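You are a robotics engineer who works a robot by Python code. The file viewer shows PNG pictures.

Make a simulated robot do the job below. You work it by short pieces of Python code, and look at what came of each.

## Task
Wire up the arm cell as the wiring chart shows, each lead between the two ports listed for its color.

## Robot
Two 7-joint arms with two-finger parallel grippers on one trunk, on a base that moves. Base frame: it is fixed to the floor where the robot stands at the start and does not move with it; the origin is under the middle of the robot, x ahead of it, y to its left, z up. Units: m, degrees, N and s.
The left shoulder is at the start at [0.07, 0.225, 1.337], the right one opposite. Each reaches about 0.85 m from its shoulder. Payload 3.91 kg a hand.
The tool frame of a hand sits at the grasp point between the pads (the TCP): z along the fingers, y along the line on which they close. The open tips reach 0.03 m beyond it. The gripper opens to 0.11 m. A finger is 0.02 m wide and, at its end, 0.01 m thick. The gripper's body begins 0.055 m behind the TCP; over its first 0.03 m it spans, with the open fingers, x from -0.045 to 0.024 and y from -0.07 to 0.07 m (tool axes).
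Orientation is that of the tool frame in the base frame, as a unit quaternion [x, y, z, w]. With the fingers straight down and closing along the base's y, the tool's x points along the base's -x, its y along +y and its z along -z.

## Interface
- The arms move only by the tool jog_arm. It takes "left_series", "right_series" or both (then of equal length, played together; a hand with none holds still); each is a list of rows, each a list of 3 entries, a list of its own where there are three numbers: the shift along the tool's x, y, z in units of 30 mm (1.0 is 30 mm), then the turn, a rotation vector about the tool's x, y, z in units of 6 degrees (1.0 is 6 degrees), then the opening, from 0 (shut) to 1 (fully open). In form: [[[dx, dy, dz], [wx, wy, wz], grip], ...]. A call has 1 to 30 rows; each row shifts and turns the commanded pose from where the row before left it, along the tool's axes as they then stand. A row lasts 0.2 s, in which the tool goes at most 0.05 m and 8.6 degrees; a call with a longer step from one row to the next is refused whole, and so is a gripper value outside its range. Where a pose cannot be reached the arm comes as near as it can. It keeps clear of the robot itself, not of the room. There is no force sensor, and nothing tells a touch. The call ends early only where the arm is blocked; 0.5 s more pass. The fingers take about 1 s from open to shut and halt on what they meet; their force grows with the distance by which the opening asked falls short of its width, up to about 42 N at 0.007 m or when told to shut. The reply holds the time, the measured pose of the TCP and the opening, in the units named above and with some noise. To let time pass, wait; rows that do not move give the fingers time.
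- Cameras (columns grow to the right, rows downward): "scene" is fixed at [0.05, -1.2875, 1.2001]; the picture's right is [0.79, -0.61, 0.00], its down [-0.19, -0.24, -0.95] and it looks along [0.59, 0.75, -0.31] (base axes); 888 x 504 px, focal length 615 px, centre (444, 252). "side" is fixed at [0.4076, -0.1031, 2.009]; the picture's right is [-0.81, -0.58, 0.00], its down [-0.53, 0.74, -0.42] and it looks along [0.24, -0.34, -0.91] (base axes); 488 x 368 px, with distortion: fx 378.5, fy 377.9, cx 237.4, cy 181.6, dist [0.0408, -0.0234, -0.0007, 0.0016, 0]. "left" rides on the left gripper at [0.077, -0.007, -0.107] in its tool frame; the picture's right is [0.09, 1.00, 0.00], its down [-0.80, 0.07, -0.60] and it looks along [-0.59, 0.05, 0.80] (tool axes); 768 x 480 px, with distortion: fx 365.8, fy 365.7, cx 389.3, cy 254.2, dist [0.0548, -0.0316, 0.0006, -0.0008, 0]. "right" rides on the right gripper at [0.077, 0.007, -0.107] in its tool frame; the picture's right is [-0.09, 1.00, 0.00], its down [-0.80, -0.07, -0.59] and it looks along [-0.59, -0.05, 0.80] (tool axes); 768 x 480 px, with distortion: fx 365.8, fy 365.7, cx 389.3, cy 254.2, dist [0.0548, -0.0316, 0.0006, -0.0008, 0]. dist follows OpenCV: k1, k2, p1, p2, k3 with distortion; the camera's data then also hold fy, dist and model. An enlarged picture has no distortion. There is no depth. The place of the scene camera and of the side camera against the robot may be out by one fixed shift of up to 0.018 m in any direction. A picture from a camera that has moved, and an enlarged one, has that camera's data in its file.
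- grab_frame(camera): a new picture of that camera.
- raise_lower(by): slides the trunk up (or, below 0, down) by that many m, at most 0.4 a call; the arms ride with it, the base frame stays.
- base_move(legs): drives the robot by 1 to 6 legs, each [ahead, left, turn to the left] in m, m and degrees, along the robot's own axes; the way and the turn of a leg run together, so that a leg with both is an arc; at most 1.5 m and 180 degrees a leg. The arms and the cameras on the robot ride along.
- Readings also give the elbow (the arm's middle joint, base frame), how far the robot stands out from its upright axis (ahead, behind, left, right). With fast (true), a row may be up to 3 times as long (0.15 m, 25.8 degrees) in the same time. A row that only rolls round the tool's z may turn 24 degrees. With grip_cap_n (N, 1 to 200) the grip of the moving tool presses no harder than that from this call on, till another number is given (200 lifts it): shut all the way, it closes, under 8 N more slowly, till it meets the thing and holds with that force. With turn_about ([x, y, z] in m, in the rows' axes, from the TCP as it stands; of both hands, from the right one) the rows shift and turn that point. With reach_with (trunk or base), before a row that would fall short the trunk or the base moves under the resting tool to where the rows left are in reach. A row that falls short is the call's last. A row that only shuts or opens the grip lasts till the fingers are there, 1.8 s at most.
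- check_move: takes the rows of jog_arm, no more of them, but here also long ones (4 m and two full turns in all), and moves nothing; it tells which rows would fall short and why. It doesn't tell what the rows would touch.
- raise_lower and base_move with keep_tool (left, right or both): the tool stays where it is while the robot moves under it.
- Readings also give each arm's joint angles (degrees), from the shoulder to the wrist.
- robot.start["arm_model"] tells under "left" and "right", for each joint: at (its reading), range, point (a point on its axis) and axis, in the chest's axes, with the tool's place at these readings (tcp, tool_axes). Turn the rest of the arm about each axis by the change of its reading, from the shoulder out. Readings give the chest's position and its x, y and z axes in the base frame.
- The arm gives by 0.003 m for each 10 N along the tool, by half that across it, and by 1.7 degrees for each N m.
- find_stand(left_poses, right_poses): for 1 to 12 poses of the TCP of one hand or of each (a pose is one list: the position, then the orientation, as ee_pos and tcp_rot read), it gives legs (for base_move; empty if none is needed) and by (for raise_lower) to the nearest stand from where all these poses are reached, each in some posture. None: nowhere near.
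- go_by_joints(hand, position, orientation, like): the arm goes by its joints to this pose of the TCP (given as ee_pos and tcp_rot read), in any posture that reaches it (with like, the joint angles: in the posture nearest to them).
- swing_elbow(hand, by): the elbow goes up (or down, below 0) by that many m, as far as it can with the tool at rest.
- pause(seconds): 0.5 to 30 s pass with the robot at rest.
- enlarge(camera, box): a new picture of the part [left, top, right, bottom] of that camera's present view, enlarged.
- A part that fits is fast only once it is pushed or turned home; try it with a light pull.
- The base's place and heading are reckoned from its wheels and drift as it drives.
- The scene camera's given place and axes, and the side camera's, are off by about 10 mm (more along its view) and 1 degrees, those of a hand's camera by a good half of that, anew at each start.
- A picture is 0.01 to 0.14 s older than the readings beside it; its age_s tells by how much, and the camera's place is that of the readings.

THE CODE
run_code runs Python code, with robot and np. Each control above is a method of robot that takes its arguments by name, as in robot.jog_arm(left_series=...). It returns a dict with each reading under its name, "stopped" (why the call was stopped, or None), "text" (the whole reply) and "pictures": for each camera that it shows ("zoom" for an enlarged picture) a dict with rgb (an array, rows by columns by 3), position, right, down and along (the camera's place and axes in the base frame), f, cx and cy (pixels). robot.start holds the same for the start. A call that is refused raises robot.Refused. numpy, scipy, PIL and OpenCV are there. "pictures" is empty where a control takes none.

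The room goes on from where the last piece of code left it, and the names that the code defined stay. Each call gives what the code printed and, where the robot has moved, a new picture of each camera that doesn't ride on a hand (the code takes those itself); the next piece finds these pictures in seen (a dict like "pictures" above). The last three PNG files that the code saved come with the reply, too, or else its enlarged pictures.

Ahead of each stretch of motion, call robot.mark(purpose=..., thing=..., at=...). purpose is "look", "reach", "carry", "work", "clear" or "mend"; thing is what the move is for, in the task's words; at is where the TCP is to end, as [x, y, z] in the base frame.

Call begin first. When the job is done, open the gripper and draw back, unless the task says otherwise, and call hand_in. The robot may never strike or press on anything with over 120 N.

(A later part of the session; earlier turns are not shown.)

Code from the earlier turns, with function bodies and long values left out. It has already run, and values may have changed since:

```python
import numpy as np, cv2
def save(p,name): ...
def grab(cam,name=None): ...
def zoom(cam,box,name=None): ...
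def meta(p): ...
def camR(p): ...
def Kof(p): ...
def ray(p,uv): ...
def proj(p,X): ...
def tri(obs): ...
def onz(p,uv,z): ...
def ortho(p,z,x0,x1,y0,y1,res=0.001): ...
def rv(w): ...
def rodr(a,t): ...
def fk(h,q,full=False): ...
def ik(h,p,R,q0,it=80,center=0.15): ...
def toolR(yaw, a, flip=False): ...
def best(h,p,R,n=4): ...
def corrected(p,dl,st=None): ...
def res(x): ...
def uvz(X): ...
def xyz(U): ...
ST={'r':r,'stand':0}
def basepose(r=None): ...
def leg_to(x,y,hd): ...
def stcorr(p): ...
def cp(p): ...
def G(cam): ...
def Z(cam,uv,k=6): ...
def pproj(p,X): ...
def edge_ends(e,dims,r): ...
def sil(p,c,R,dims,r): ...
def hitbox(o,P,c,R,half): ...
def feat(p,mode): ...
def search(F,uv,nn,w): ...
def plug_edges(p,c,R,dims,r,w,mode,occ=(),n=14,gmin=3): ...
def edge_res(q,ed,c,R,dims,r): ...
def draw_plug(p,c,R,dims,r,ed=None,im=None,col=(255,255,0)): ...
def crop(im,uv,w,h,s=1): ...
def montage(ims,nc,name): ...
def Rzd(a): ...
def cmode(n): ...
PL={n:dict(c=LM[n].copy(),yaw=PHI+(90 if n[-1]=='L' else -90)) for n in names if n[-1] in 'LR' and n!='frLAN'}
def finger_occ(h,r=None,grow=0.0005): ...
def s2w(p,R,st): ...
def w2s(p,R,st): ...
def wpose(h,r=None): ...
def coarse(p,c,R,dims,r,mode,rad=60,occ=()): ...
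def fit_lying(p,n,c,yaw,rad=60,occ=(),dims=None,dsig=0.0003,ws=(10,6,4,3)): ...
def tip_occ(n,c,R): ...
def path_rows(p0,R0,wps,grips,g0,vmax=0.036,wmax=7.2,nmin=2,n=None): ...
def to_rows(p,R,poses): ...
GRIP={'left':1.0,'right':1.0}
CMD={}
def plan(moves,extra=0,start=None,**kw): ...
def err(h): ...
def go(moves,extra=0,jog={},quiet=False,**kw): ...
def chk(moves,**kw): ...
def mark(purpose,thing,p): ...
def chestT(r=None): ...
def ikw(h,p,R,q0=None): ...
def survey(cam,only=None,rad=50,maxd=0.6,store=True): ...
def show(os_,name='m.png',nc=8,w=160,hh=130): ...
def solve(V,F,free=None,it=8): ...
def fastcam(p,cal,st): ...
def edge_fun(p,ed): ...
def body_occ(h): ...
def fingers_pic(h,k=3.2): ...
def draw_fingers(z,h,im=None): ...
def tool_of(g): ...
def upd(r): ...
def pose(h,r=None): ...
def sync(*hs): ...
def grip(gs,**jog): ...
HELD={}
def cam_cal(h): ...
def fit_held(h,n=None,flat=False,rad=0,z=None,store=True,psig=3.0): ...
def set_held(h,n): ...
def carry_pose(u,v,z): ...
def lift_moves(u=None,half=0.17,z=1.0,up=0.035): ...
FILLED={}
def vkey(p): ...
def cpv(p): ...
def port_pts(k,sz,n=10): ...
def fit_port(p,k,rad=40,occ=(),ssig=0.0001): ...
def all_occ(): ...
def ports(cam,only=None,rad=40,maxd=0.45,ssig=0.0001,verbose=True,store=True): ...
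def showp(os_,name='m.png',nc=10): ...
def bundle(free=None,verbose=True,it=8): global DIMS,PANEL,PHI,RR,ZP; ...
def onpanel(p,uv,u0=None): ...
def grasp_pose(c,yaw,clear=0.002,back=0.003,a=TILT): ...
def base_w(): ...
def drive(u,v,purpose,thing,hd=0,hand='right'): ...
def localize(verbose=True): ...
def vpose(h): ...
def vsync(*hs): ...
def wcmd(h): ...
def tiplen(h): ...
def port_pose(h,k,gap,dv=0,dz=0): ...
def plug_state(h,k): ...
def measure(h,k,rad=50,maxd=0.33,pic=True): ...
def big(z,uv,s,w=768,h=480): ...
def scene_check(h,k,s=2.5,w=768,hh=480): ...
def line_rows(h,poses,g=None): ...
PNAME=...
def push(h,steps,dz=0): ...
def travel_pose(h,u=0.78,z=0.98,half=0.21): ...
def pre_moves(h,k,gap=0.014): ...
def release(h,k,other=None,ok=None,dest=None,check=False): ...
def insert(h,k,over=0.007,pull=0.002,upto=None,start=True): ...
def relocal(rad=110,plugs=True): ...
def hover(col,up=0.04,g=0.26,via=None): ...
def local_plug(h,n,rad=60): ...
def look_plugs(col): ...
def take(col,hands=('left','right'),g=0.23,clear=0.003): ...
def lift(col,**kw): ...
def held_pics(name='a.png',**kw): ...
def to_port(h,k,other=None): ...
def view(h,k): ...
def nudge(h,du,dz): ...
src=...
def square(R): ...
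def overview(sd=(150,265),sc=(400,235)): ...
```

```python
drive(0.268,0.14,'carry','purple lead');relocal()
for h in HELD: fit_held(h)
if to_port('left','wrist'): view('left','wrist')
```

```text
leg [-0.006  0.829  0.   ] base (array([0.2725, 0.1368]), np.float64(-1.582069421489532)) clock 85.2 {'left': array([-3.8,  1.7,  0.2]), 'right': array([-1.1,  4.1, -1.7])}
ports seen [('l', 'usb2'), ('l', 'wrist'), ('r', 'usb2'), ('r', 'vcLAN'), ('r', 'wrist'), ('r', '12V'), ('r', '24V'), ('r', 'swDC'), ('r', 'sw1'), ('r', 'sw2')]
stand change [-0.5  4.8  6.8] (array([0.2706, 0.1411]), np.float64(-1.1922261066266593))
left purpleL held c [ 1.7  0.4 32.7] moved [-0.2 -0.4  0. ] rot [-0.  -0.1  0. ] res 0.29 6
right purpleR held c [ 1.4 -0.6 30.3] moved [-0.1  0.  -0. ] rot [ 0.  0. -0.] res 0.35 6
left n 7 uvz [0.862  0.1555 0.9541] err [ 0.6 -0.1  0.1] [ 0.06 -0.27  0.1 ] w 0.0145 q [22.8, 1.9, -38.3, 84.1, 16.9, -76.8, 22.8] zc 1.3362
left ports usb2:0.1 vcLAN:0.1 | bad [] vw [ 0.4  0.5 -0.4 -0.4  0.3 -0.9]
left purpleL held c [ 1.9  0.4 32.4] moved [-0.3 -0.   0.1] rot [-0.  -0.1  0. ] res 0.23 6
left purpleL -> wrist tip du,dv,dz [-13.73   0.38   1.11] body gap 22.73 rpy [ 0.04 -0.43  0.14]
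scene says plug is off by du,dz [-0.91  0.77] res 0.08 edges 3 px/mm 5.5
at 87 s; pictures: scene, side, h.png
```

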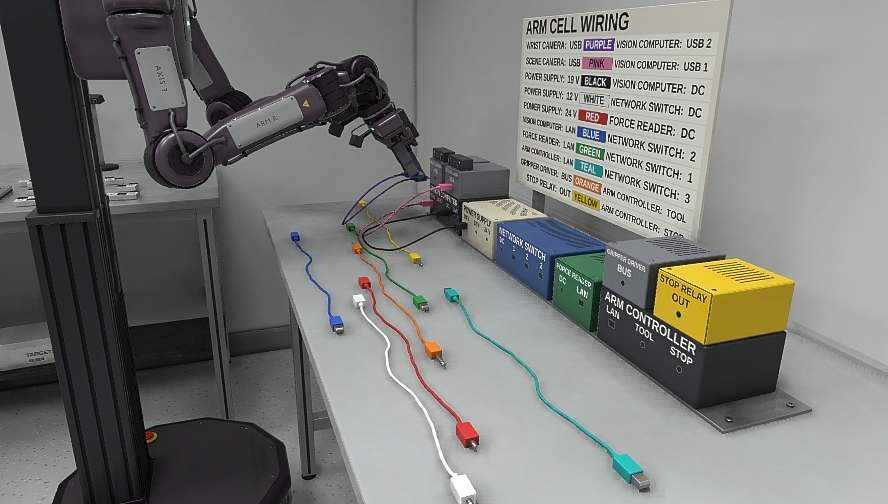

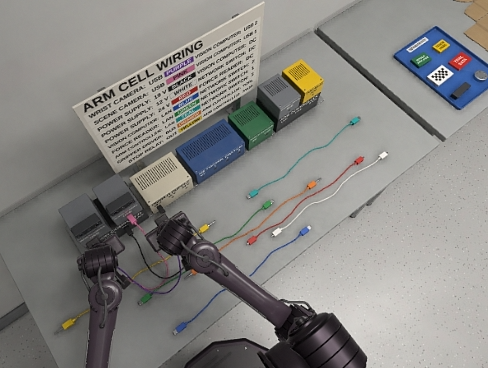

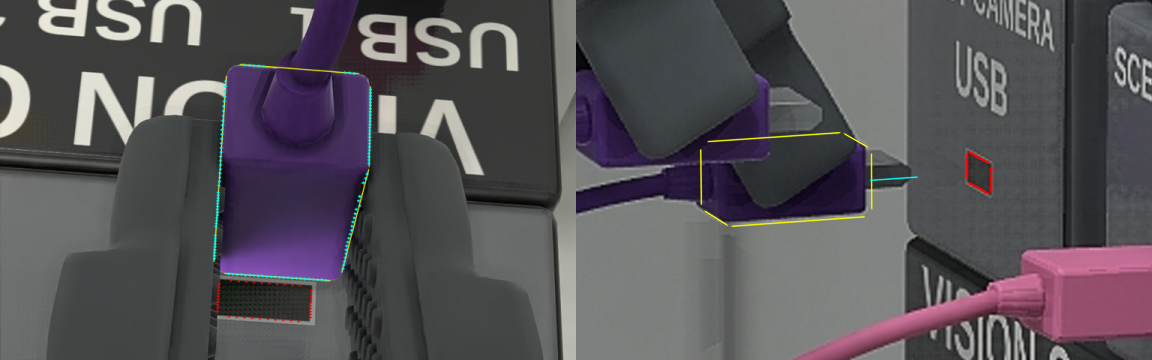

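```python
nudge('left',-0.9,0.7)
insert('left','wrist');view('left','wrist')
```

```text
err [ 2.9 -0.7 -0.1] [-0.24  0.07 -0.1 ] 0.0145 89.7
left ports usb2:0.1 vcLAN:0.1 | bad [] vw [ 0.5  0.1 -0.4  0.2  0.6 -1. ]
left purpleL held c [ 1.9  0.4 32.3] moved [ 0.8 -0.  -0.6] rot [-0.   0.1  0. ] res 0.21 6
left purpleL -> wrist tip du,dv,dz [10.31 -0.19 -0.67] body gap -1.31 rpy [-0.28  0.15 -0.05]
scene says plug is off by du,dz [-0.87  0.71] res 0.09 edges 4 px/mm 5.5
at 90 s; pictures: scene, side, h.png
```

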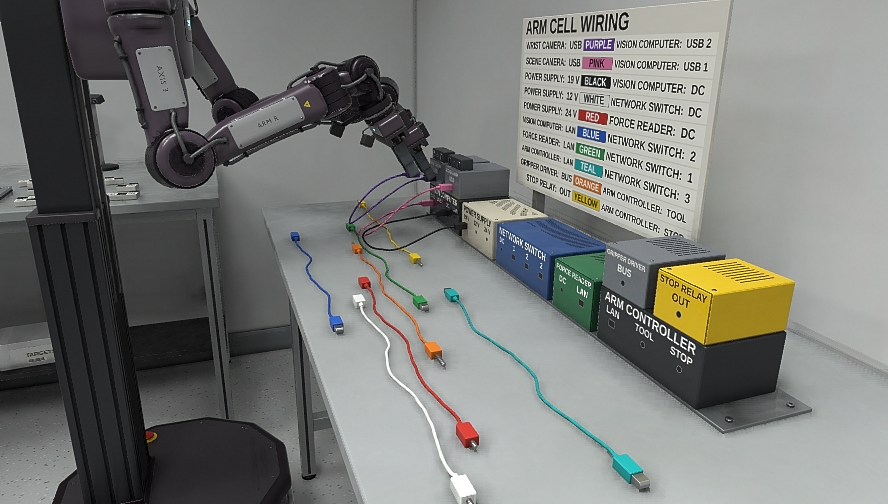

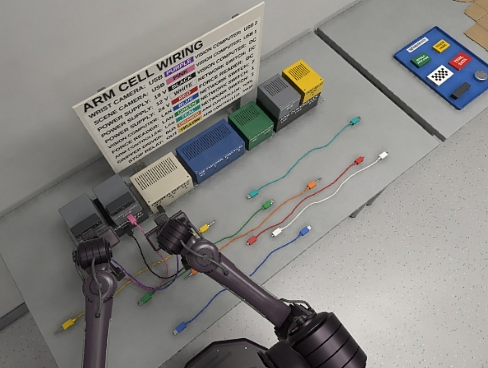

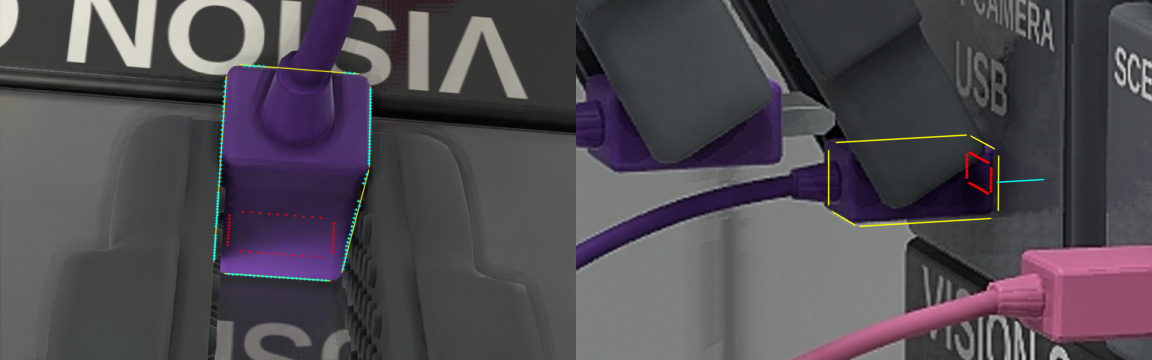

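```python
def pre_moves(h,k,gap=None,high=False):
    gap=gap or max(0.014,0.026-tiplen(h))
    p,R=port_pose(h,k,gap);p0=wcmd(h)[0];d=uvz(p0-p)
    if high: return [(p+xyz([-0.045,0.1*d[1],d[2]-0.012]),R,0),(p+xyz([-0.02,0,0.03]),R,0),(p,R,0)]
    via=p+xyz([-0.022,0.12*d[1],min(0.03,max(0,0.25*d[2]))]);return [(via,R,0),(p,R,0)]
def release(h,k,other=None,ok=None,dest=None,delay=0,high=False,g=0.24):
    vsync(h);p,R=wcmd(h);n=HELD[h]['n'];tp=dest or travel_pose(h)
    mv={h:[(p-R[:,2]*0.045,R,g),(*tp,g)]}
    g0=GRIP[h];GRIP[h]=g;rows,ends=plan(mv);hold=lambda hh:[[0,0,0],[0,0,0],GRIP[hh]]
    rows[h+'_series'].insert(0,hold(h))
    if other:
        vsync(other);mv[other]=pre_moves(other,ok,high=high);r2,e2=plan({other:mv[other]});ends.update(e2)
        rows[other+'_series']=[hold(other)]*(1+delay)+r2[other+'_series'];N=max(map(len,rows.values()))
        for hh in mv: rows[hh+'_series']+=[hold(hh)]*(N-len(rows[hh+'_series']))
    t=robot.check_move(**rows)['text']
    if 'every row' not in t: GRIP[h]=g0;print(t);return False
    if other: mark('carry',HELD[other]['n'][:-1]+' lead, plug for '+PNAME[ok],mv[other][-1][0])
    else: mark('clear',n[:-1]+' lead',tp[0])
    r=robot.jog_arm(**rows);FILLED[k]=n;HELD.pop(h);upd(r)
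    for hh in mv: CMD[hh]=ends[hh][0];print(hh,'err',err(hh)[0].round(1),'q',r[hh+'_joint angles'],r['clock'])
    return True
if release('left','wrist','right','usb2',delay=3,high=True): view('right','usb2')
```

```text
left err [-1.   0.5  0.7] q [20.7, 26.6, -40.4, 102.9, 40.2, -107.5, 52.4] 93.4
right err [-1.7  1.8  0.8] q [23.7, 2.7, -42.5, 74.5, 5.2, -67.4, 36.6] 93.4
right ports usb2:0.1 vcLAN:0.1 | bad [] vw [-0.1 -0.6 -0.5  0.7 -0.4 -1.7]
right purpleR held c [ 1.3 -0.6 30.4] moved [ 0.1 -0.  -0.1] rot [ 0.  -0.1 -0. ] res 0.33 6
right purpleR -> usb2 tip du,dv,dz [-19.38   1.64   0.3 ] body gap 28.38 rpy [-0.17 -0.01  0.06]
scene says plug is off by du,dz [-0.61  0.41] res 0.09 edges 4 px/mm 5.5
at 93 s; pictures: scene, side, h.png
```

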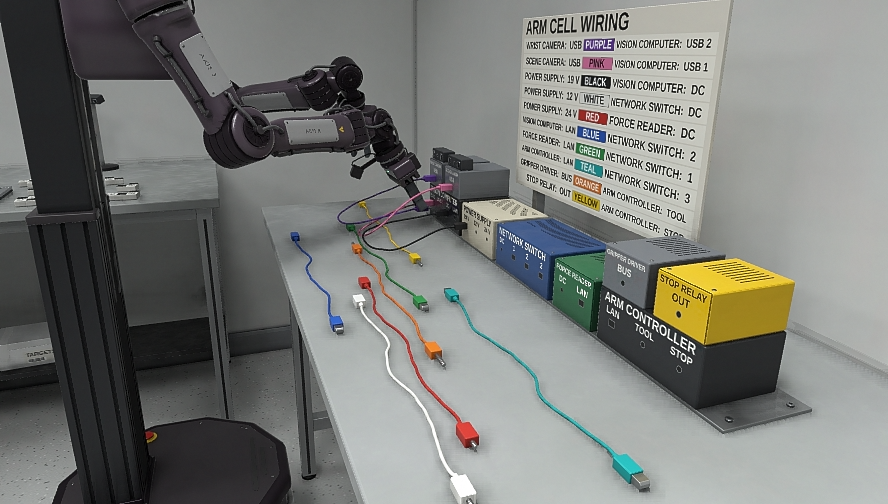

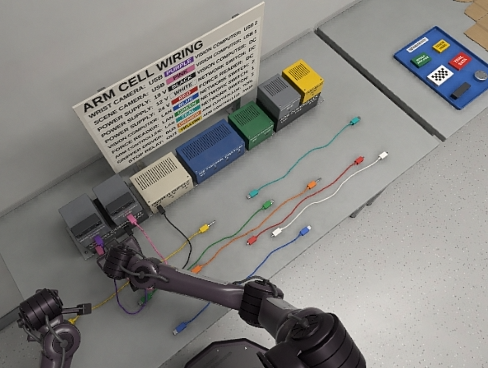

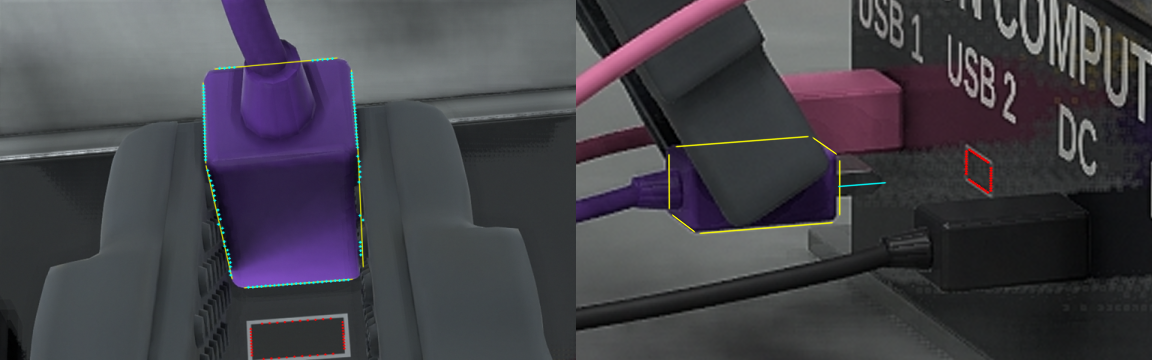

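```python
def insert(h,k,over=0.007,pull=0.002,upto=None,start=True):
    L=tiplen(h);gaps=[]
    if start:
        vsync(h);gaps=[0.010,0.005,0.001];g0=0.001
        mark('work',HELD[h]['n'][:-1]+' lead, plug into '+PNAME[k],port_pose(h,k,-L)[0])
    else: g0=ST['gap']
    end=-L-over if upto is None else -upto
    gaps+=list(np.linspace(g0,end,int(np.ceil((g0-end)/0.0045))+1)[1:])
    if upto is None: gaps+=[end,end,-L-over/2+pull/2,-L+pull]
    ST['gap']=gaps[-1]
    r=upd(robot.jog_arm(**{h+'_series':line_rows(h,[port_pose(h,k,g) for g in gaps])}));print('err',err(h)[0].round(1),err(h)[1].round(2),r[h+'_width'],r['clock'])
nudge('right',-0.6,0.4)
insert('right','usb2');view('right','usb2')
```

```text
err [ 1.9 -0.5 -0.2] [-0.14 -0.2   0.1 ] 0.0149 96.0
right ports vcLAN:0.0 | bad [] vw [ 0.6  0.2  0.3 -0.2  0.8 -0.1]
right purpleR held c [ 1.5 -0.6 30.2] moved [ 0.4  0.  -0.3] rot [ 0.3 -0.   0. ] res 0.16 6
right purpleR -> usb2 tip du,dv,dz [ 9.78  0.23 -0.26] body gap -0.78 rpy [ 0.14 -0.24  0.15]
scene says plug is off by du,dz [-0.25  0.28] res 0.04 edges 2 px/mm 5.5
at 96 s; pictures: scene, side, h.png
```

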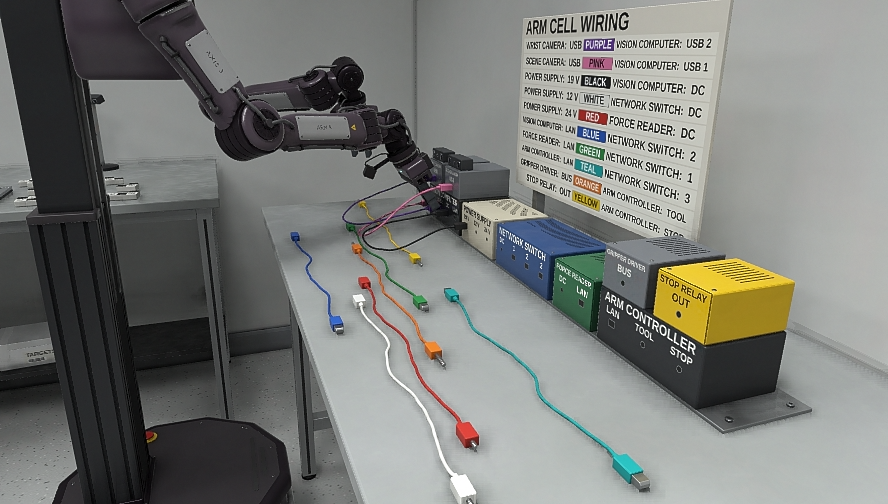

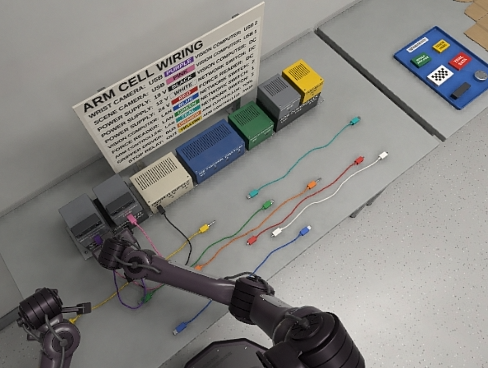

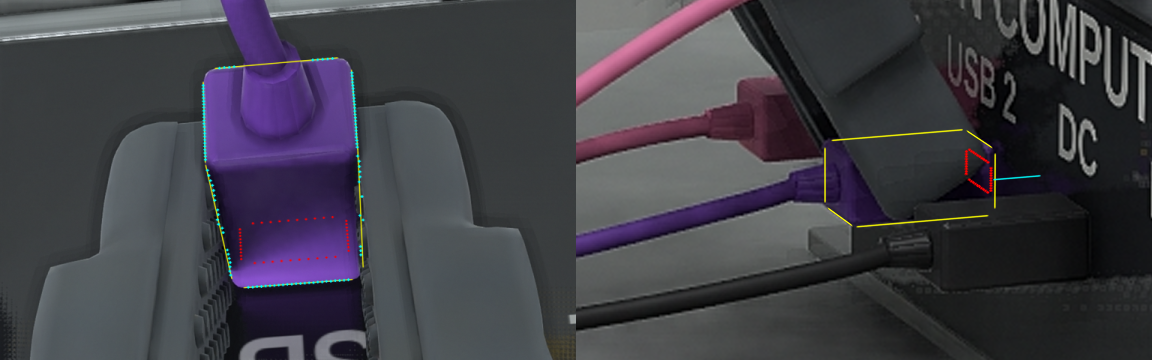

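```python
import inspect
def release(h,k,other=None,ok=None,dest=None,delay=0,high=False,g=0.24,back=0.045):
    vsync(h);p,R=wcmd(h);n=HELD[h]['n'];tp=dest or travel_pose(h)
    mv={h:[(p-R[:,2]*back,R,g),(*tp,g)]}
    g0=GRIP[h];GRIP[h]=g;rows,ends=plan(mv);hold=lambda hh:[[0,0,0],[0,0,0],GRIP[hh]]
    rows[h+'_series'].insert(0,hold(h))
    if other:
        vsync(other);mv[other]=pre_moves(other,ok,high=high);r2,e2=plan({other:mv[other]});ends.update(e2)
        rows[other+'_series']=[hold(other)]*(1+delay)+r2[other+'_series'];N=max(map(len,rows.values()))
        for hh in mv: rows[hh+'_series']+=[hold(hh)]*(N-len(rows[hh+'_series']))
    t=robot.check_move(**rows)['text']
    if 'every row' not in t: GRIP[h]=g0;print(t);return False
    if other: mark('carry',HELD[other]['n'][:-1]+' lead, plug for '+PNAME[ok],mv[other][-1][0])
    else: mark('clear',n[:-1]+' lead',tp[0])
    r=robot.jog_arm(**rows);FILLED[k]=n;HELD.pop(h);upd(r)
    for hh in mv: CMD[hh]=ends[hh][0];print(hh,'err',err(hh)[0].round(1),'q',r[hh+'_joint angles'],r['clock'])
    return True
release('right','usb2',back=0.11)
overview((135,275),(395,222))
```

```text
right err [-2.5 -1.   0.9] q [18.5, 22.5, -35.4, 102.7, 26.8, -105.3, 59.6] 99.5
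at 99 s; pictures: scene, side, a.png
```

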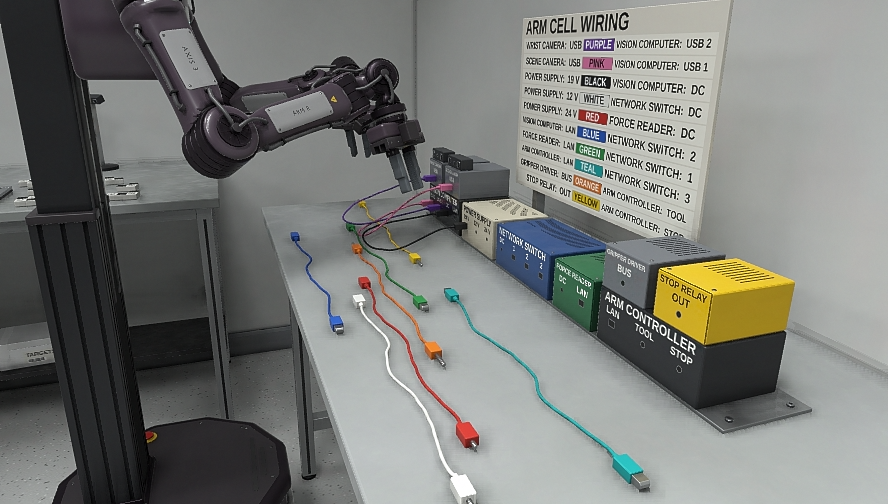

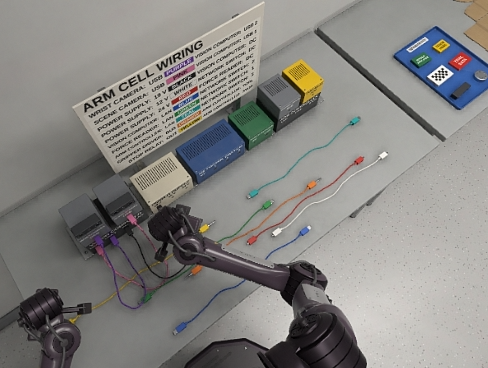

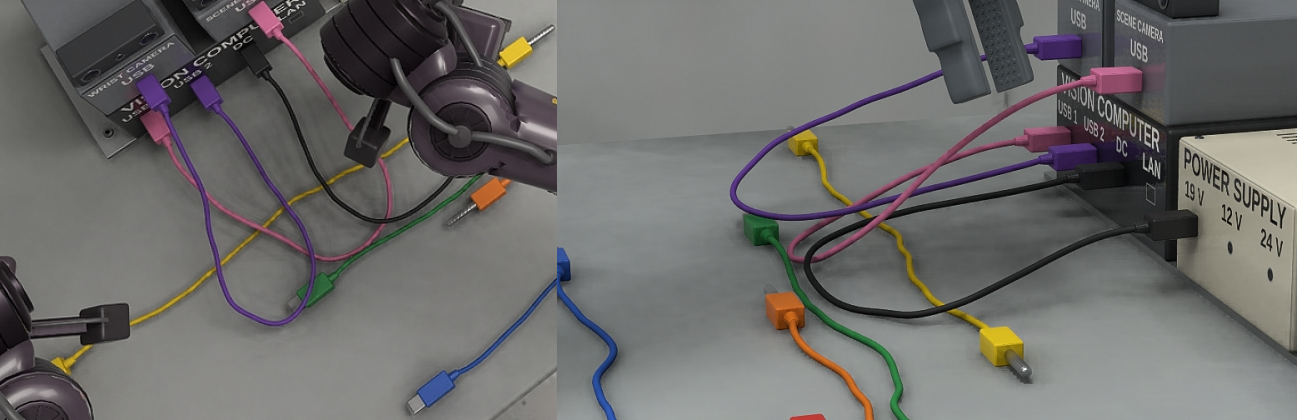

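```python
drive(0.268,-0.555,'reach','teal lead');relocal()
if hover('teal',up=0.035): look_plugs('teal')
```

```text
leg [ 0.005 -0.696  1.192] base (array([ 0.26  , -0.5687]), np.float64(-0.4922261066266671)) clock 103.7 {'left': array([1.5, 0.4, 1.1]), 'right': array([ 1. , -0.5,  0. ])}
ports seen [('l', '24V'), ('l', 'sw1'), ('l', 'sw2'), ('l', 'sw3'), ('l', 'frDC'), ('r', 'stop')]
stand change [ 6.8 -0.3  5.3] (array([ 0.2666, -0.5669]), np.float64(-0.19018128900779274))
left n 7 uvz [ 0.7777 -0.331   0.8882] err [1.6 0.4 0.3] [-0.07  0.16  0.06] w 0.0286 q [28.0, 21.0, -52.7, 77.4, 46.6, -106.7, 83.0] zc 1.3354
right n 7 uvz [ 0.7777 -0.7786  0.8876] err [-0.2 -2.6 -0.3] [-0.07  0.16 -0.02] w 0.0286 q [27.4, 18.7, -51.1, 77.7, 36.0, -106.2, 92.1] zc 1.3354
left tealL vs map [ 1.4 -0.4 -0.8] yaw -1.9 res 0.4 5
right tealR vs map [-0.7 -0.4  0.3] yaw -0.3 res 0.33 5
at 106 s; pictures: scene, side, h.png
```

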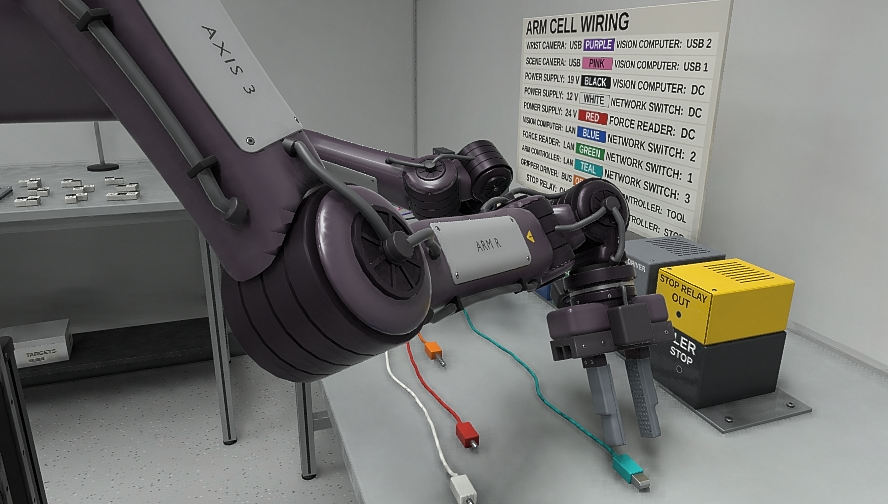

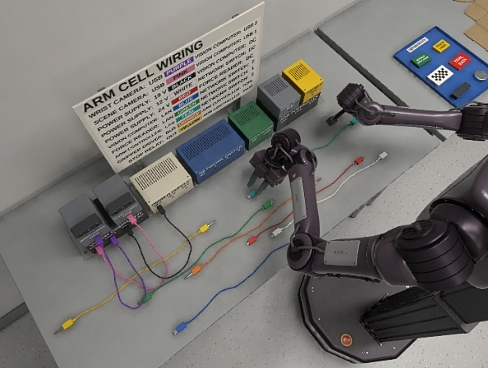

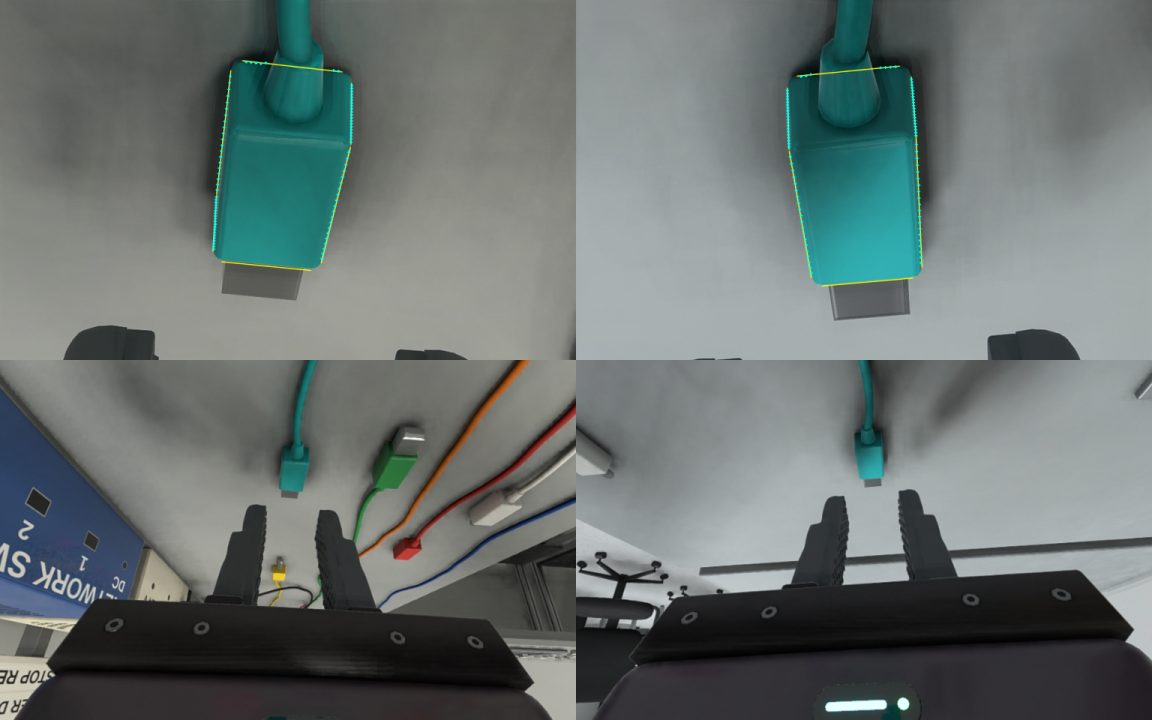

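```python
src=src.replace("if TYPE[n[:-1]]!='usb' else []","if mode=='lum' else []");exec(src)
take('teal')
def lift_to(col,h,k,wait,z=0.965,half=0.165):
    """lift, turn, and go on with hand h to the front of port k; the other hand ends at wait (u,v,z)"""
    mv=lift_moves(z=z,half=half);o='right' if h=='left' else 'left'
    p,R=port_pose(h,k,max(0.014,0.026-tiplen(h)));w=carry_pose(*wait)
    mid=(uvz(p)[1]+wait[1])/2
    for hh,s in(('left',1),('right',-1)):
        a=uvz(mv[hh][1][0]);e=uvz(p) if hh==h else np.array(wait)
        if hh==h: mv[hh][2]=(xyz([e[0]-0.035,0.75*e[1]+0.25*a[1],max(z-0.02,e[2]+0.02)]),R,0);mv[hh].append((p,R,0))
        else: mv[hh][2]=(xyz([e[0]-0.005,0.75*e[1]+0.25*a[1],z]),w[1],0);mv[hh].append((*w,0))
    rows,_=plan(mv);t=robot.check_move(**rows)['text']
    P={hh:CMD[hh] for hh in mv};D=[]
    for i in range(len(rows['left_series'])):
        for hh in mv:
            d,w_,_=rows[hh+'_series'][i];p_,R_=P[hh];P[hh]=(p_+R_@np.array(d)*0.03,R_@rv(np.radians(np.array(w_)*6)))
        ex=[P[hh][0]+P[hh][1]@(HELD[hh]['c']+HELD[hh]['R']@[-0.04,0,0]) for hh in('left','right')];D.append(np.linalg.norm(ex[0]-ex[1]))
    print('span',np.round(D,3))
    if 'every row' not in t or max(D)>D[0]+0.004: print(t);return False
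    mark('carry',col+' lead, plug for '+PNAME[k],p);go(mv);return True
if all(0.013<ST['r'][h+'_width']<0.017 for h in HELD) and lift_to('teal','left','sw3',(0.80,-0.66,0.965)): view('left','sw3')
```

```text
left w 0.0148 err [-1.  -0.7  0.2]
left tealL held c [ 1.   0.8 31.7] moved [ 1.3  0.8 -0.4] rot [-0.1  0.1  1.5] res 0.45 6
left tealL held c [ 1.4  0.3 31. ] moved [-0.7 -0.4  0.4] rot [-0.   0.3 -0. ] res 0.4 6
right w 0.0148 err [ 0.3  1.6 -0.7]
right tealR held c [ 1.2 -0.8 31.4] moved [ 0.9 -0.8 -0.3] rot [ 0.  -0.1  0. ] res 0.45 6
right tealR held c [ 1.2 -0.8 31.4] moved [-0. -0.  0.] rot [-0.  0.  0.] res 0.35 6
span [0.391 0.384 0.378 0.372 0.366 0.361 0.357 0.354 0.35  0.347 0.342 0.338 0.335 0.331 0.326 0.321 0.312]
left n 17 uvz [ 0.8588 -0.3657  0.8884] err [ 0.9 -1.3  0. ] [ 0.34 -0.23 -0.38] w 0.0148 q [8.2, 5.5, -8.0, 87.5, -4.1, -64.3, 12.8] zc 1.3354
right n 17 uvz [ 0.7994 -0.6564  0.9641] err [-0.5  3.6 -0.9] [-0.07 -0.02  0.13] w 0.0148 q [9.8, 12.7, -30.3, 104.6, -0.3, -80.6, 32.8] zc 1.3354
left ports swDC:0.2 sw1:0.3 sw2:0.2 frDC:0.4 frLAN:0.3 | bad [] vw [-1.2 -0.4 -1.7  0.2  2.6 -0.4]
left tealL held c [ 1.5  0.3 30.9] moved [-0.2 -0.1  0. ] rot [-0.  -0.1  0. ] res 0.28 6
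left tealL -> sw3 tip du,dv,dz [-14.76  -2.23   0.56] body gap 27.76 rpy [ 0.37 -0.29 -0.22]
scene says plug is off by du,dz [-0.81  0.55] res 0.18 edges 3 px/mm 5.5
at 112 s; pictures: scene, side, h.png
```

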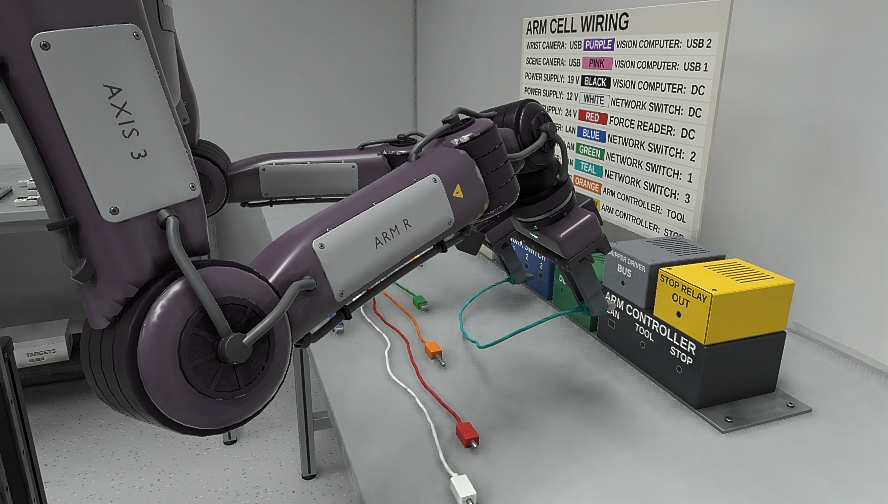

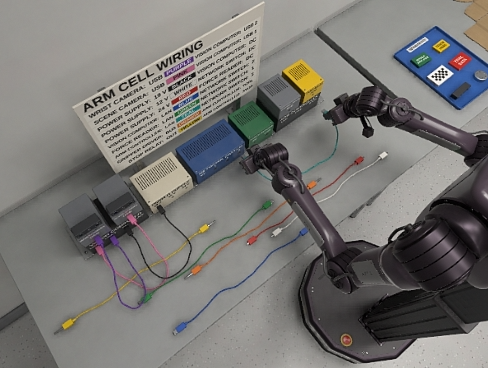

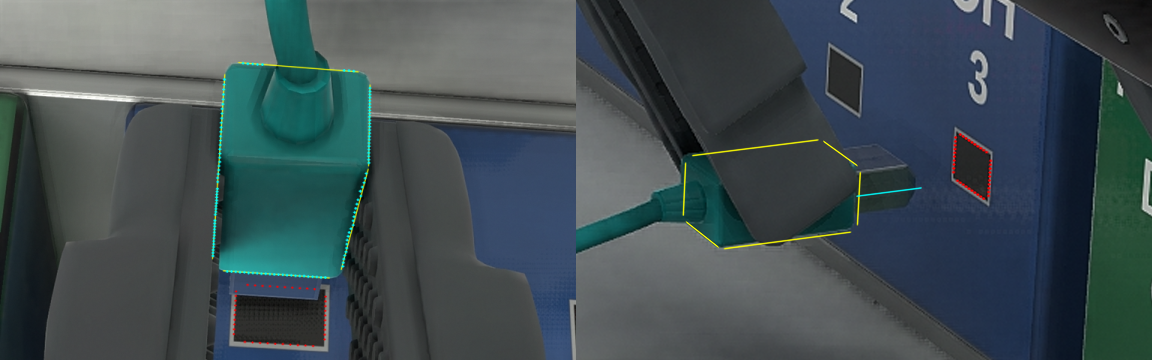

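```python
nudge('left',-0.8,0.55)
def entered(h,k):
    keep=dict(HELD[h]);d,im=measure(h,k);HELD[h]=keep;d=plug_state(h,k);return d
insert('left','sw3',upto=0.008);d=entered('left','sw3')
if d[0]>2.5 and np.abs(d[1:]).max()<1.2: insert('left','sw3',start=False)
view('left','sw3')
```

```text
err [-1.1  0.2 -1. ] [-0.23  0.08 -0.03] 0.0148 113.2
left ports swDC:0.0 sw1:0.3 sw2:0.3 frDC:0.2 frLAN:0.1 | bad [] vw [-0.5  0.4 -1.5 -0.7  2.3  0.7]
left tealL held c [ 1.6  0.3 30.8] moved [ 0.7  0.  -0.5] rot [-0.  -0.2  0. ] res 0.24 6
left tealL -> sw3 tip du,dv,dz [ 6.4  -0.04 -0.35] body gap 6.6 rpy [-0.13 -0.11  0.07]
left tealL -> sw3 tip du,dv,dz [ 5.75 -0.04  0.07] body gap 7.25 rpy [-0.15  0.05  0.07]
err [ 2.8 -0.2 -0. ] [-0.24 -0.41  0.07] 0.0148 114.8
left ports swDC:0.0 sw1:0.2 sw2:0.2 frDC:0.2 frLAN:0.2 | bad [] vw [-0.2 -0.4 -0.7  0.3  1.7  0.7]
left tealL held c [ 1.6  0.3 30.7] moved [ 0.6  0.  -0.5] rot [-0.  -0.1  0. ] res 0.26 6
left tealL -> sw3 tip du,dv,dz [13.78 -0.05 -0.3 ] body gap -0.78 rpy [-0.14 -0.46  0.14]
scene says plug is off by du,dz [-0.5   0.47] res 0.34 edges 3 px/mm 5.5
at 115 s; pictures: scene, side, h.png
```

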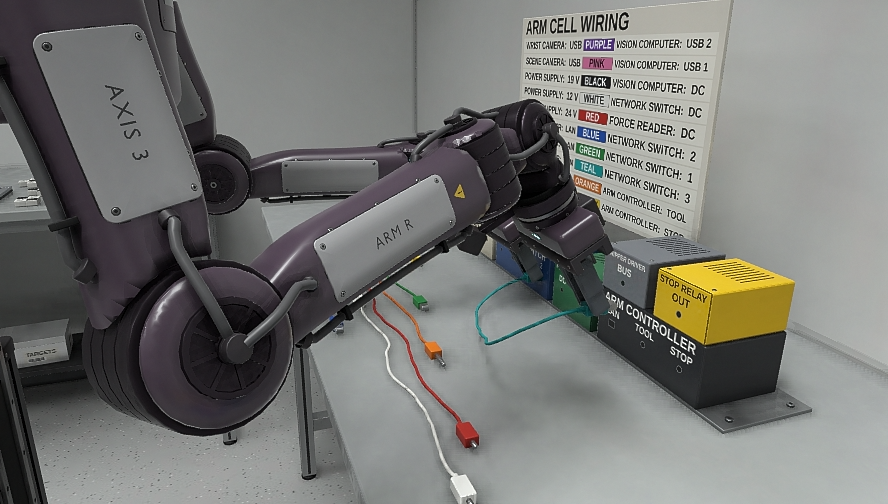

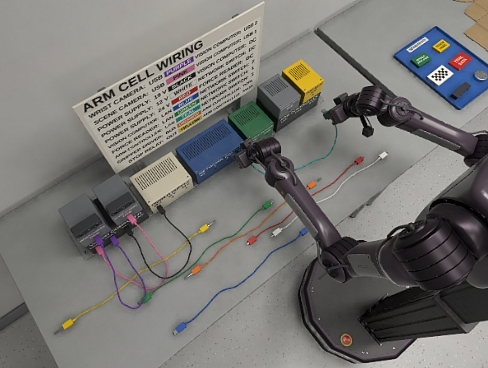

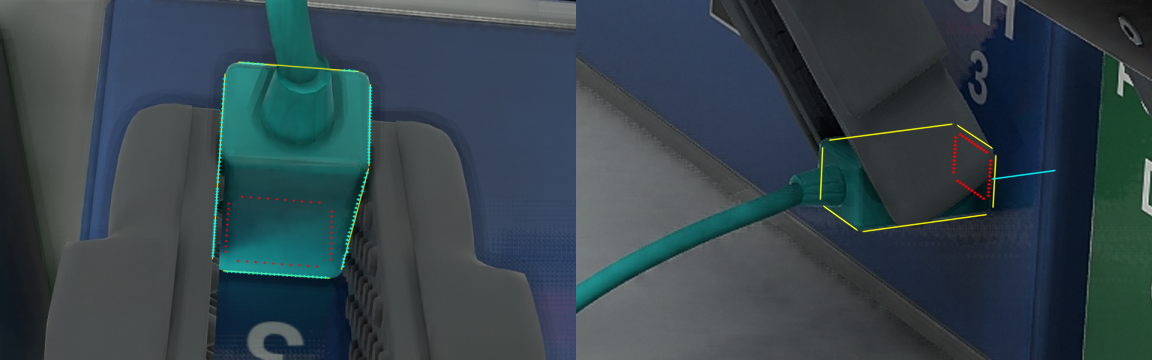

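```python
if release('left','sw3','right','acLAN',dest=travel_pose('left',half=0.23),delay=1): view('right','acLAN')
```

```text
left err [-1.5  2.2  0.9] q [16.9, 24.5, -32.7, 103.6, 29.7, -105.5, 55.5] 118.1
right err [-4.7  2.6  2.5] q [24.6, 2.4, -44.8, 74.2, 6.2, -68.3, 39.0] 118.1
right ports frDC:0.1 frLAN:0.1 tool:0.3 stop:0.2 | bad [] vw [-1.2 -0.2  0.1  0.5  2.1 -0.2]
right tealR held c [ 1.2 -0.7 31.5] moved [ 0.   0.1 -0.1] rot [-0.  0.  0.] res 0.27 6
right tealR -> acLAN tip du,dv,dz [-18.72   1.77   2.19] body gap 31.72 rpy [-0.09 -0.16  0.14]
scene says plug is off by du,dz [-0.81  0.57] res 0.28 edges 3 px/mm 5.5
at 118 s; pictures: scene, side, h.png
```

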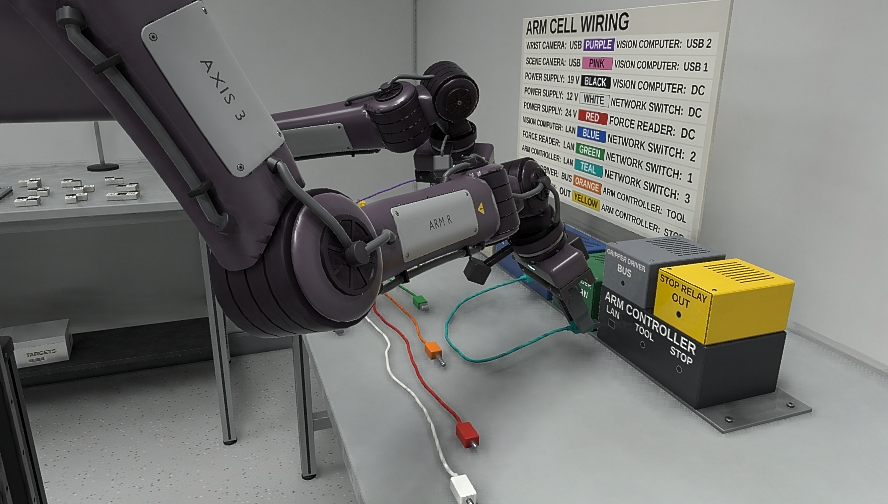

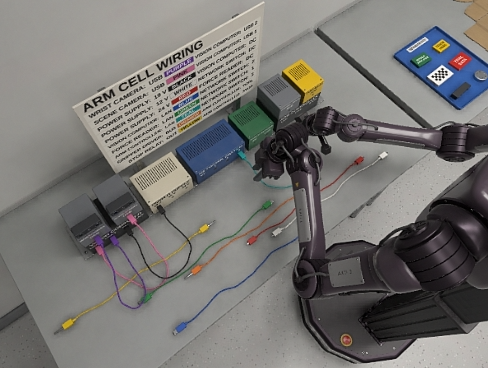

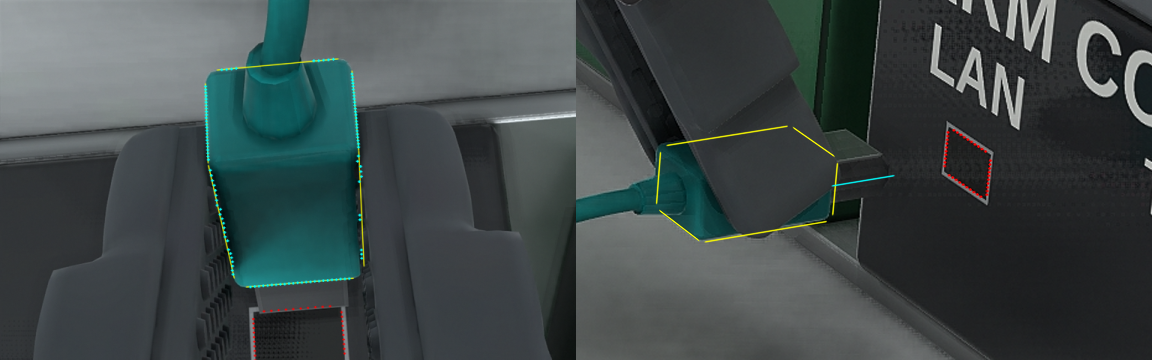

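```python
nudge('right',-0.8,0.55)
def insert2(h,k,upto=0.008):
    insert(h,k,upto=upto);d=entered(h,k)
    if d[0]>2.5 and np.abs(d[1:]).max()<1.3: insert(h,k,start=False)
    else: print('NOT ENTERED')
    return view(h,k)
insert2('right','acLAN')
```

```text
err [ 0.5 -0.   0.8] [0.02 0.43 0.13] 0.0148 119.6
right ports frDC:0.2 frLAN:0.3 tool:0.4 stop:0.2 | bad [] vw [-0.5 -0.7 -0.9  1.1  1.6  0.1]
right tealR held c [ 1.4 -0.7 31.2] moved [ 0.5  0.  -0.4] rot [-0. -0.  0.] res 0.15 6
right tealR -> acLAN tip du,dv,dz [ 7.56 -0.05 -0.38] body gap 5.44 rpy [0.05 0.47 0.22]
right tealR -> acLAN tip du,dv,dz [ 7.06 -0.06  0.  ] body gap 5.94 rpy [0.05 0.48 0.22]
err [2.7 0.9 0.4] [0.22 0.18 0.01] 0.0148 121.4
right ports frDC:0.1 frLAN:0.3 tool:0.5 stop:0.2 | bad [] vw [-1.2 -0.3 -0.1  0.4  1.4 -2.7]
right tealR held c [ 1.4 -0.7 31.2] moved [ 0.5  0.  -0.4] rot [-0.  0.  0.] res 0.18 6
right tealR -> acLAN tip du,dv,dz [13.71  0.19 -0.37] body gap -0.71 rpy [0.11 0.23 0.14]
scene says plug is off by du,dz [-0.44  0.28] res 0.28 edges 4 px/mm 5.5
at 121 s; pictures: scene, side, h.png
```

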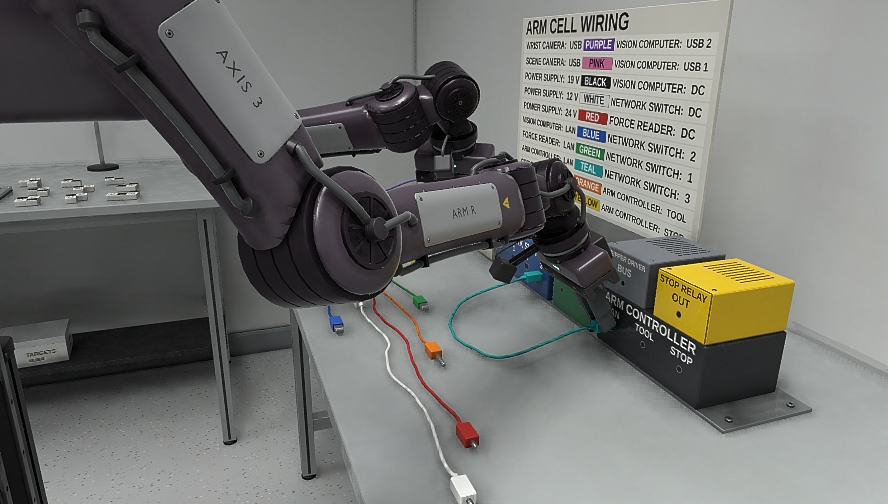

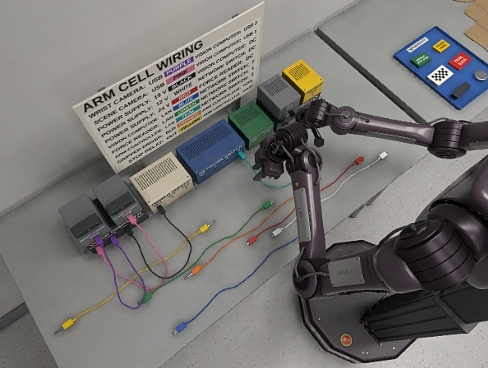

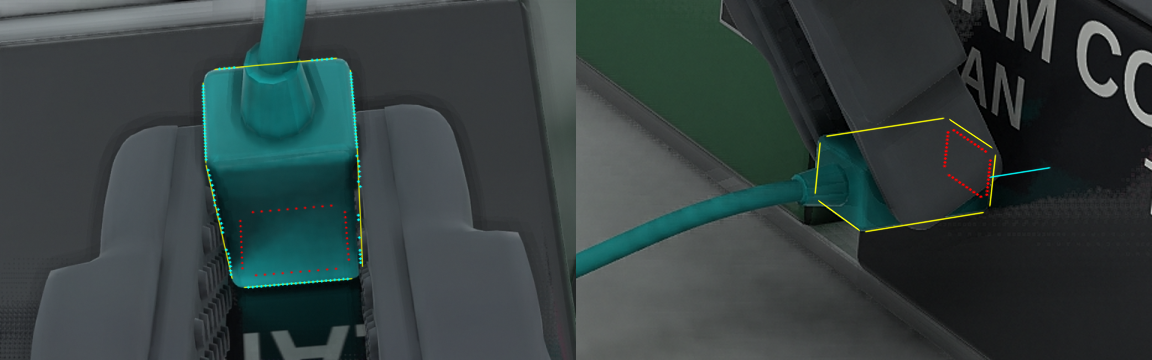

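```python
release('right','acLAN')
drive(0.20,-0.256,'reach','orange lead');relocal()
if hover('orange',up=0.035): look_plugs('orange')
```

```text
right err [-1.9 -1.8 -1.7] q [17.8, 23.6, -34.9, 103.2, 28.2, -105.0, 59.1] 124.8
leg [-0.068  0.311  0.   ] base (array([ 0.198 , -0.2549]), np.float64(0.0098187109922101)) clock 127.5 {'left': array([ 0.3,  2.9, -0.4]), 'right': array([-2.4, -1.2, -2. ])}
ports seen [('l', 'vcLAN'), ('l', '12V'), ('r', 'frDC'), ('r', 'frLAN')]
stand change [-1.5 -1.   5.5] (array([ 0.1969, -0.2563]), np.float64(0.3271343210343822))
left n 7 uvz [ 0.683  -0.0355  0.8871] err [ 0.4  0.2 -0.8] [-0.12  0.01  0.08] w 0.0288 q [25.0, 22.3, -53.1, 83.9, 38.4, -108.2, 92.9] zc 1.3361
right n 7 uvz [ 0.6808 -0.4789  0.8882] err [-0.7  1.5  0.3] [0.17 0.22 0.35] w 0.0287 q [23.5, 24.1, -51.4, 85.6, 37.4, -108.1, 92.9] zc 1.3361
left orangeL vs map [-0.8  1.4 -2.2] yaw -0.0 res 0.3 6
right orangeR vs map [-0.   0.5 -1.1] yaw 0.1 res 0.34 6
at 130 s; pictures: scene, side, h.png
```

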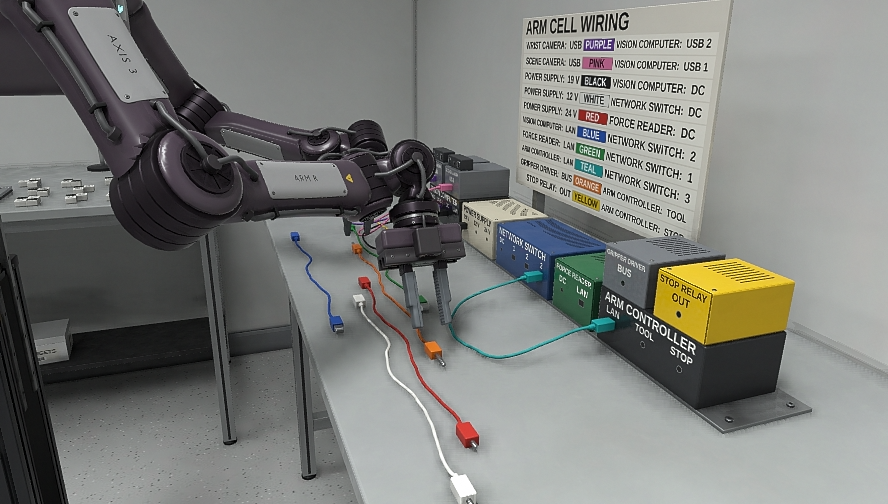

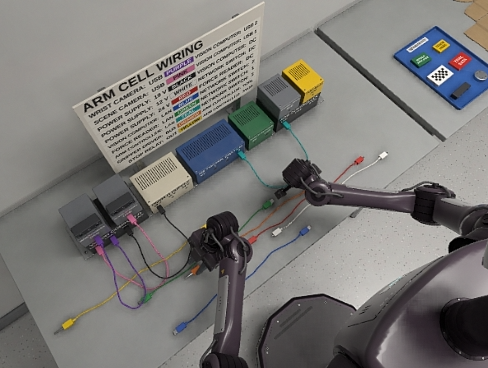

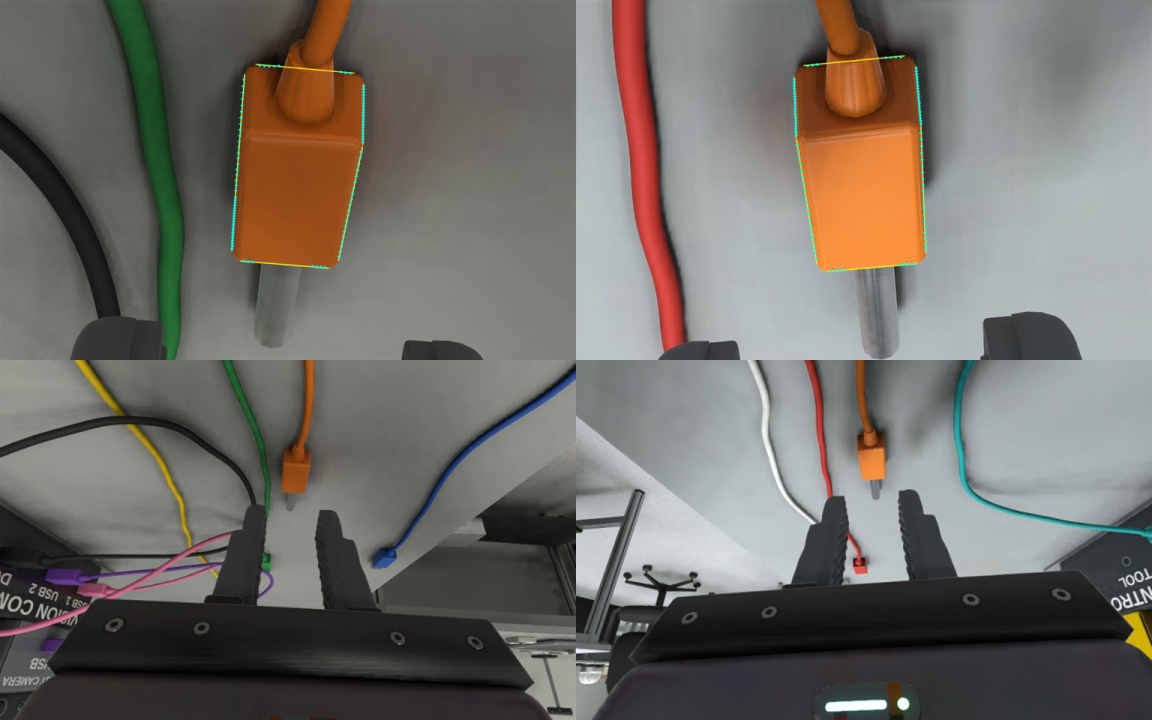

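```python
take('orange',g=0.205,clear=0.004)
if all(0.013<ST['r'][h+'_width']<0.017 for h in HELD) and lift('orange',u=0.71):
    held_pics()
    drive(0.262,-0.60,'carry','orange lead');relocal()
```

```text
left w 0.0145 err [-2.6 -0.5  2.6]
left orangeL held c [ 2.6  0.3 31.2] moved [-0.4  0.3  0.2] rot [0.  0.6 0. ] res 0.36 6
left orangeL held c [ 2.5  0.6 31.2] moved [0.1 0.2 0.1] rot [0.  0.9 1.1] res 0.35 6
right w 0.0146 err [-0.2 -1.9  0.7]
right orangeR held c [ 3.6 -0.7 30.6] moved [-1.5 -0.7  0.3] rot [0.  0.1 0. ] res 0.34 6
right orangeR held c [ 3.6 -0.7 30.5] moved [-0.1  0.   0.1] rot [0.  0.2 0. ] res 0.29 6
left n 15 uvz [ 0.7083 -0.0888  1.0007] err [-1.7 -1.6  0.7] [0.15 0.1  0.11] w 0.0145 q [0.5, 8.5, -15.0, 115.8, 3.3, -85.1, 13.7] zc 1.3367
right n 15 uvz [ 0.7117 -0.4266  1.0007] err [1.7 0.5 0.7] [-0.15 -0.33 -0.54] w 0.0146 q [-0.7, 7.8, -12.0, 116.3, 1.7, -84.4, 13.4] zc 1.3367
left orangeL held c [ 2.3  0.3 32.1] moved [ 0.7 -0.2 -0.7] rot [-0.  -1.8  0. ] res 0.42 6
right orangeR held c [ 3.8 -0.6 30.3] moved [-0.2  0.1  0.1] rot [-0.   0.2  0. ] res 0.32 6
leg [ 0.063 -0.344  0.   ] base (array([ 0.2644, -0.5976]), np.float64(0.2271343210343808)) clock 138.0 {'left': array([-0.4, -5.7,  1. ]), 'right': array([ 0.9, -5.7, -0.6])}
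ports seen [('l', '24V'), ('l', 'swDC'), ('l', 'sw1'), ('l', 'sw2'), ('l', 'frDC'), ('l', 'frLAN'), ('l', 'tool'), ('l', 'stop'), ('l', 'bus'), ('l', 'out'), ('r', 'tool'), ('r', 'stop'), ('r', 'bus'), ('r', 'out')]
stand change [-2.3  1.4 -0. ] (array([ 0.2618, -0.597 ]), np.float64(0.22538171728679046))
at 138 s; pictures: scene, side, h.png, a.png
```

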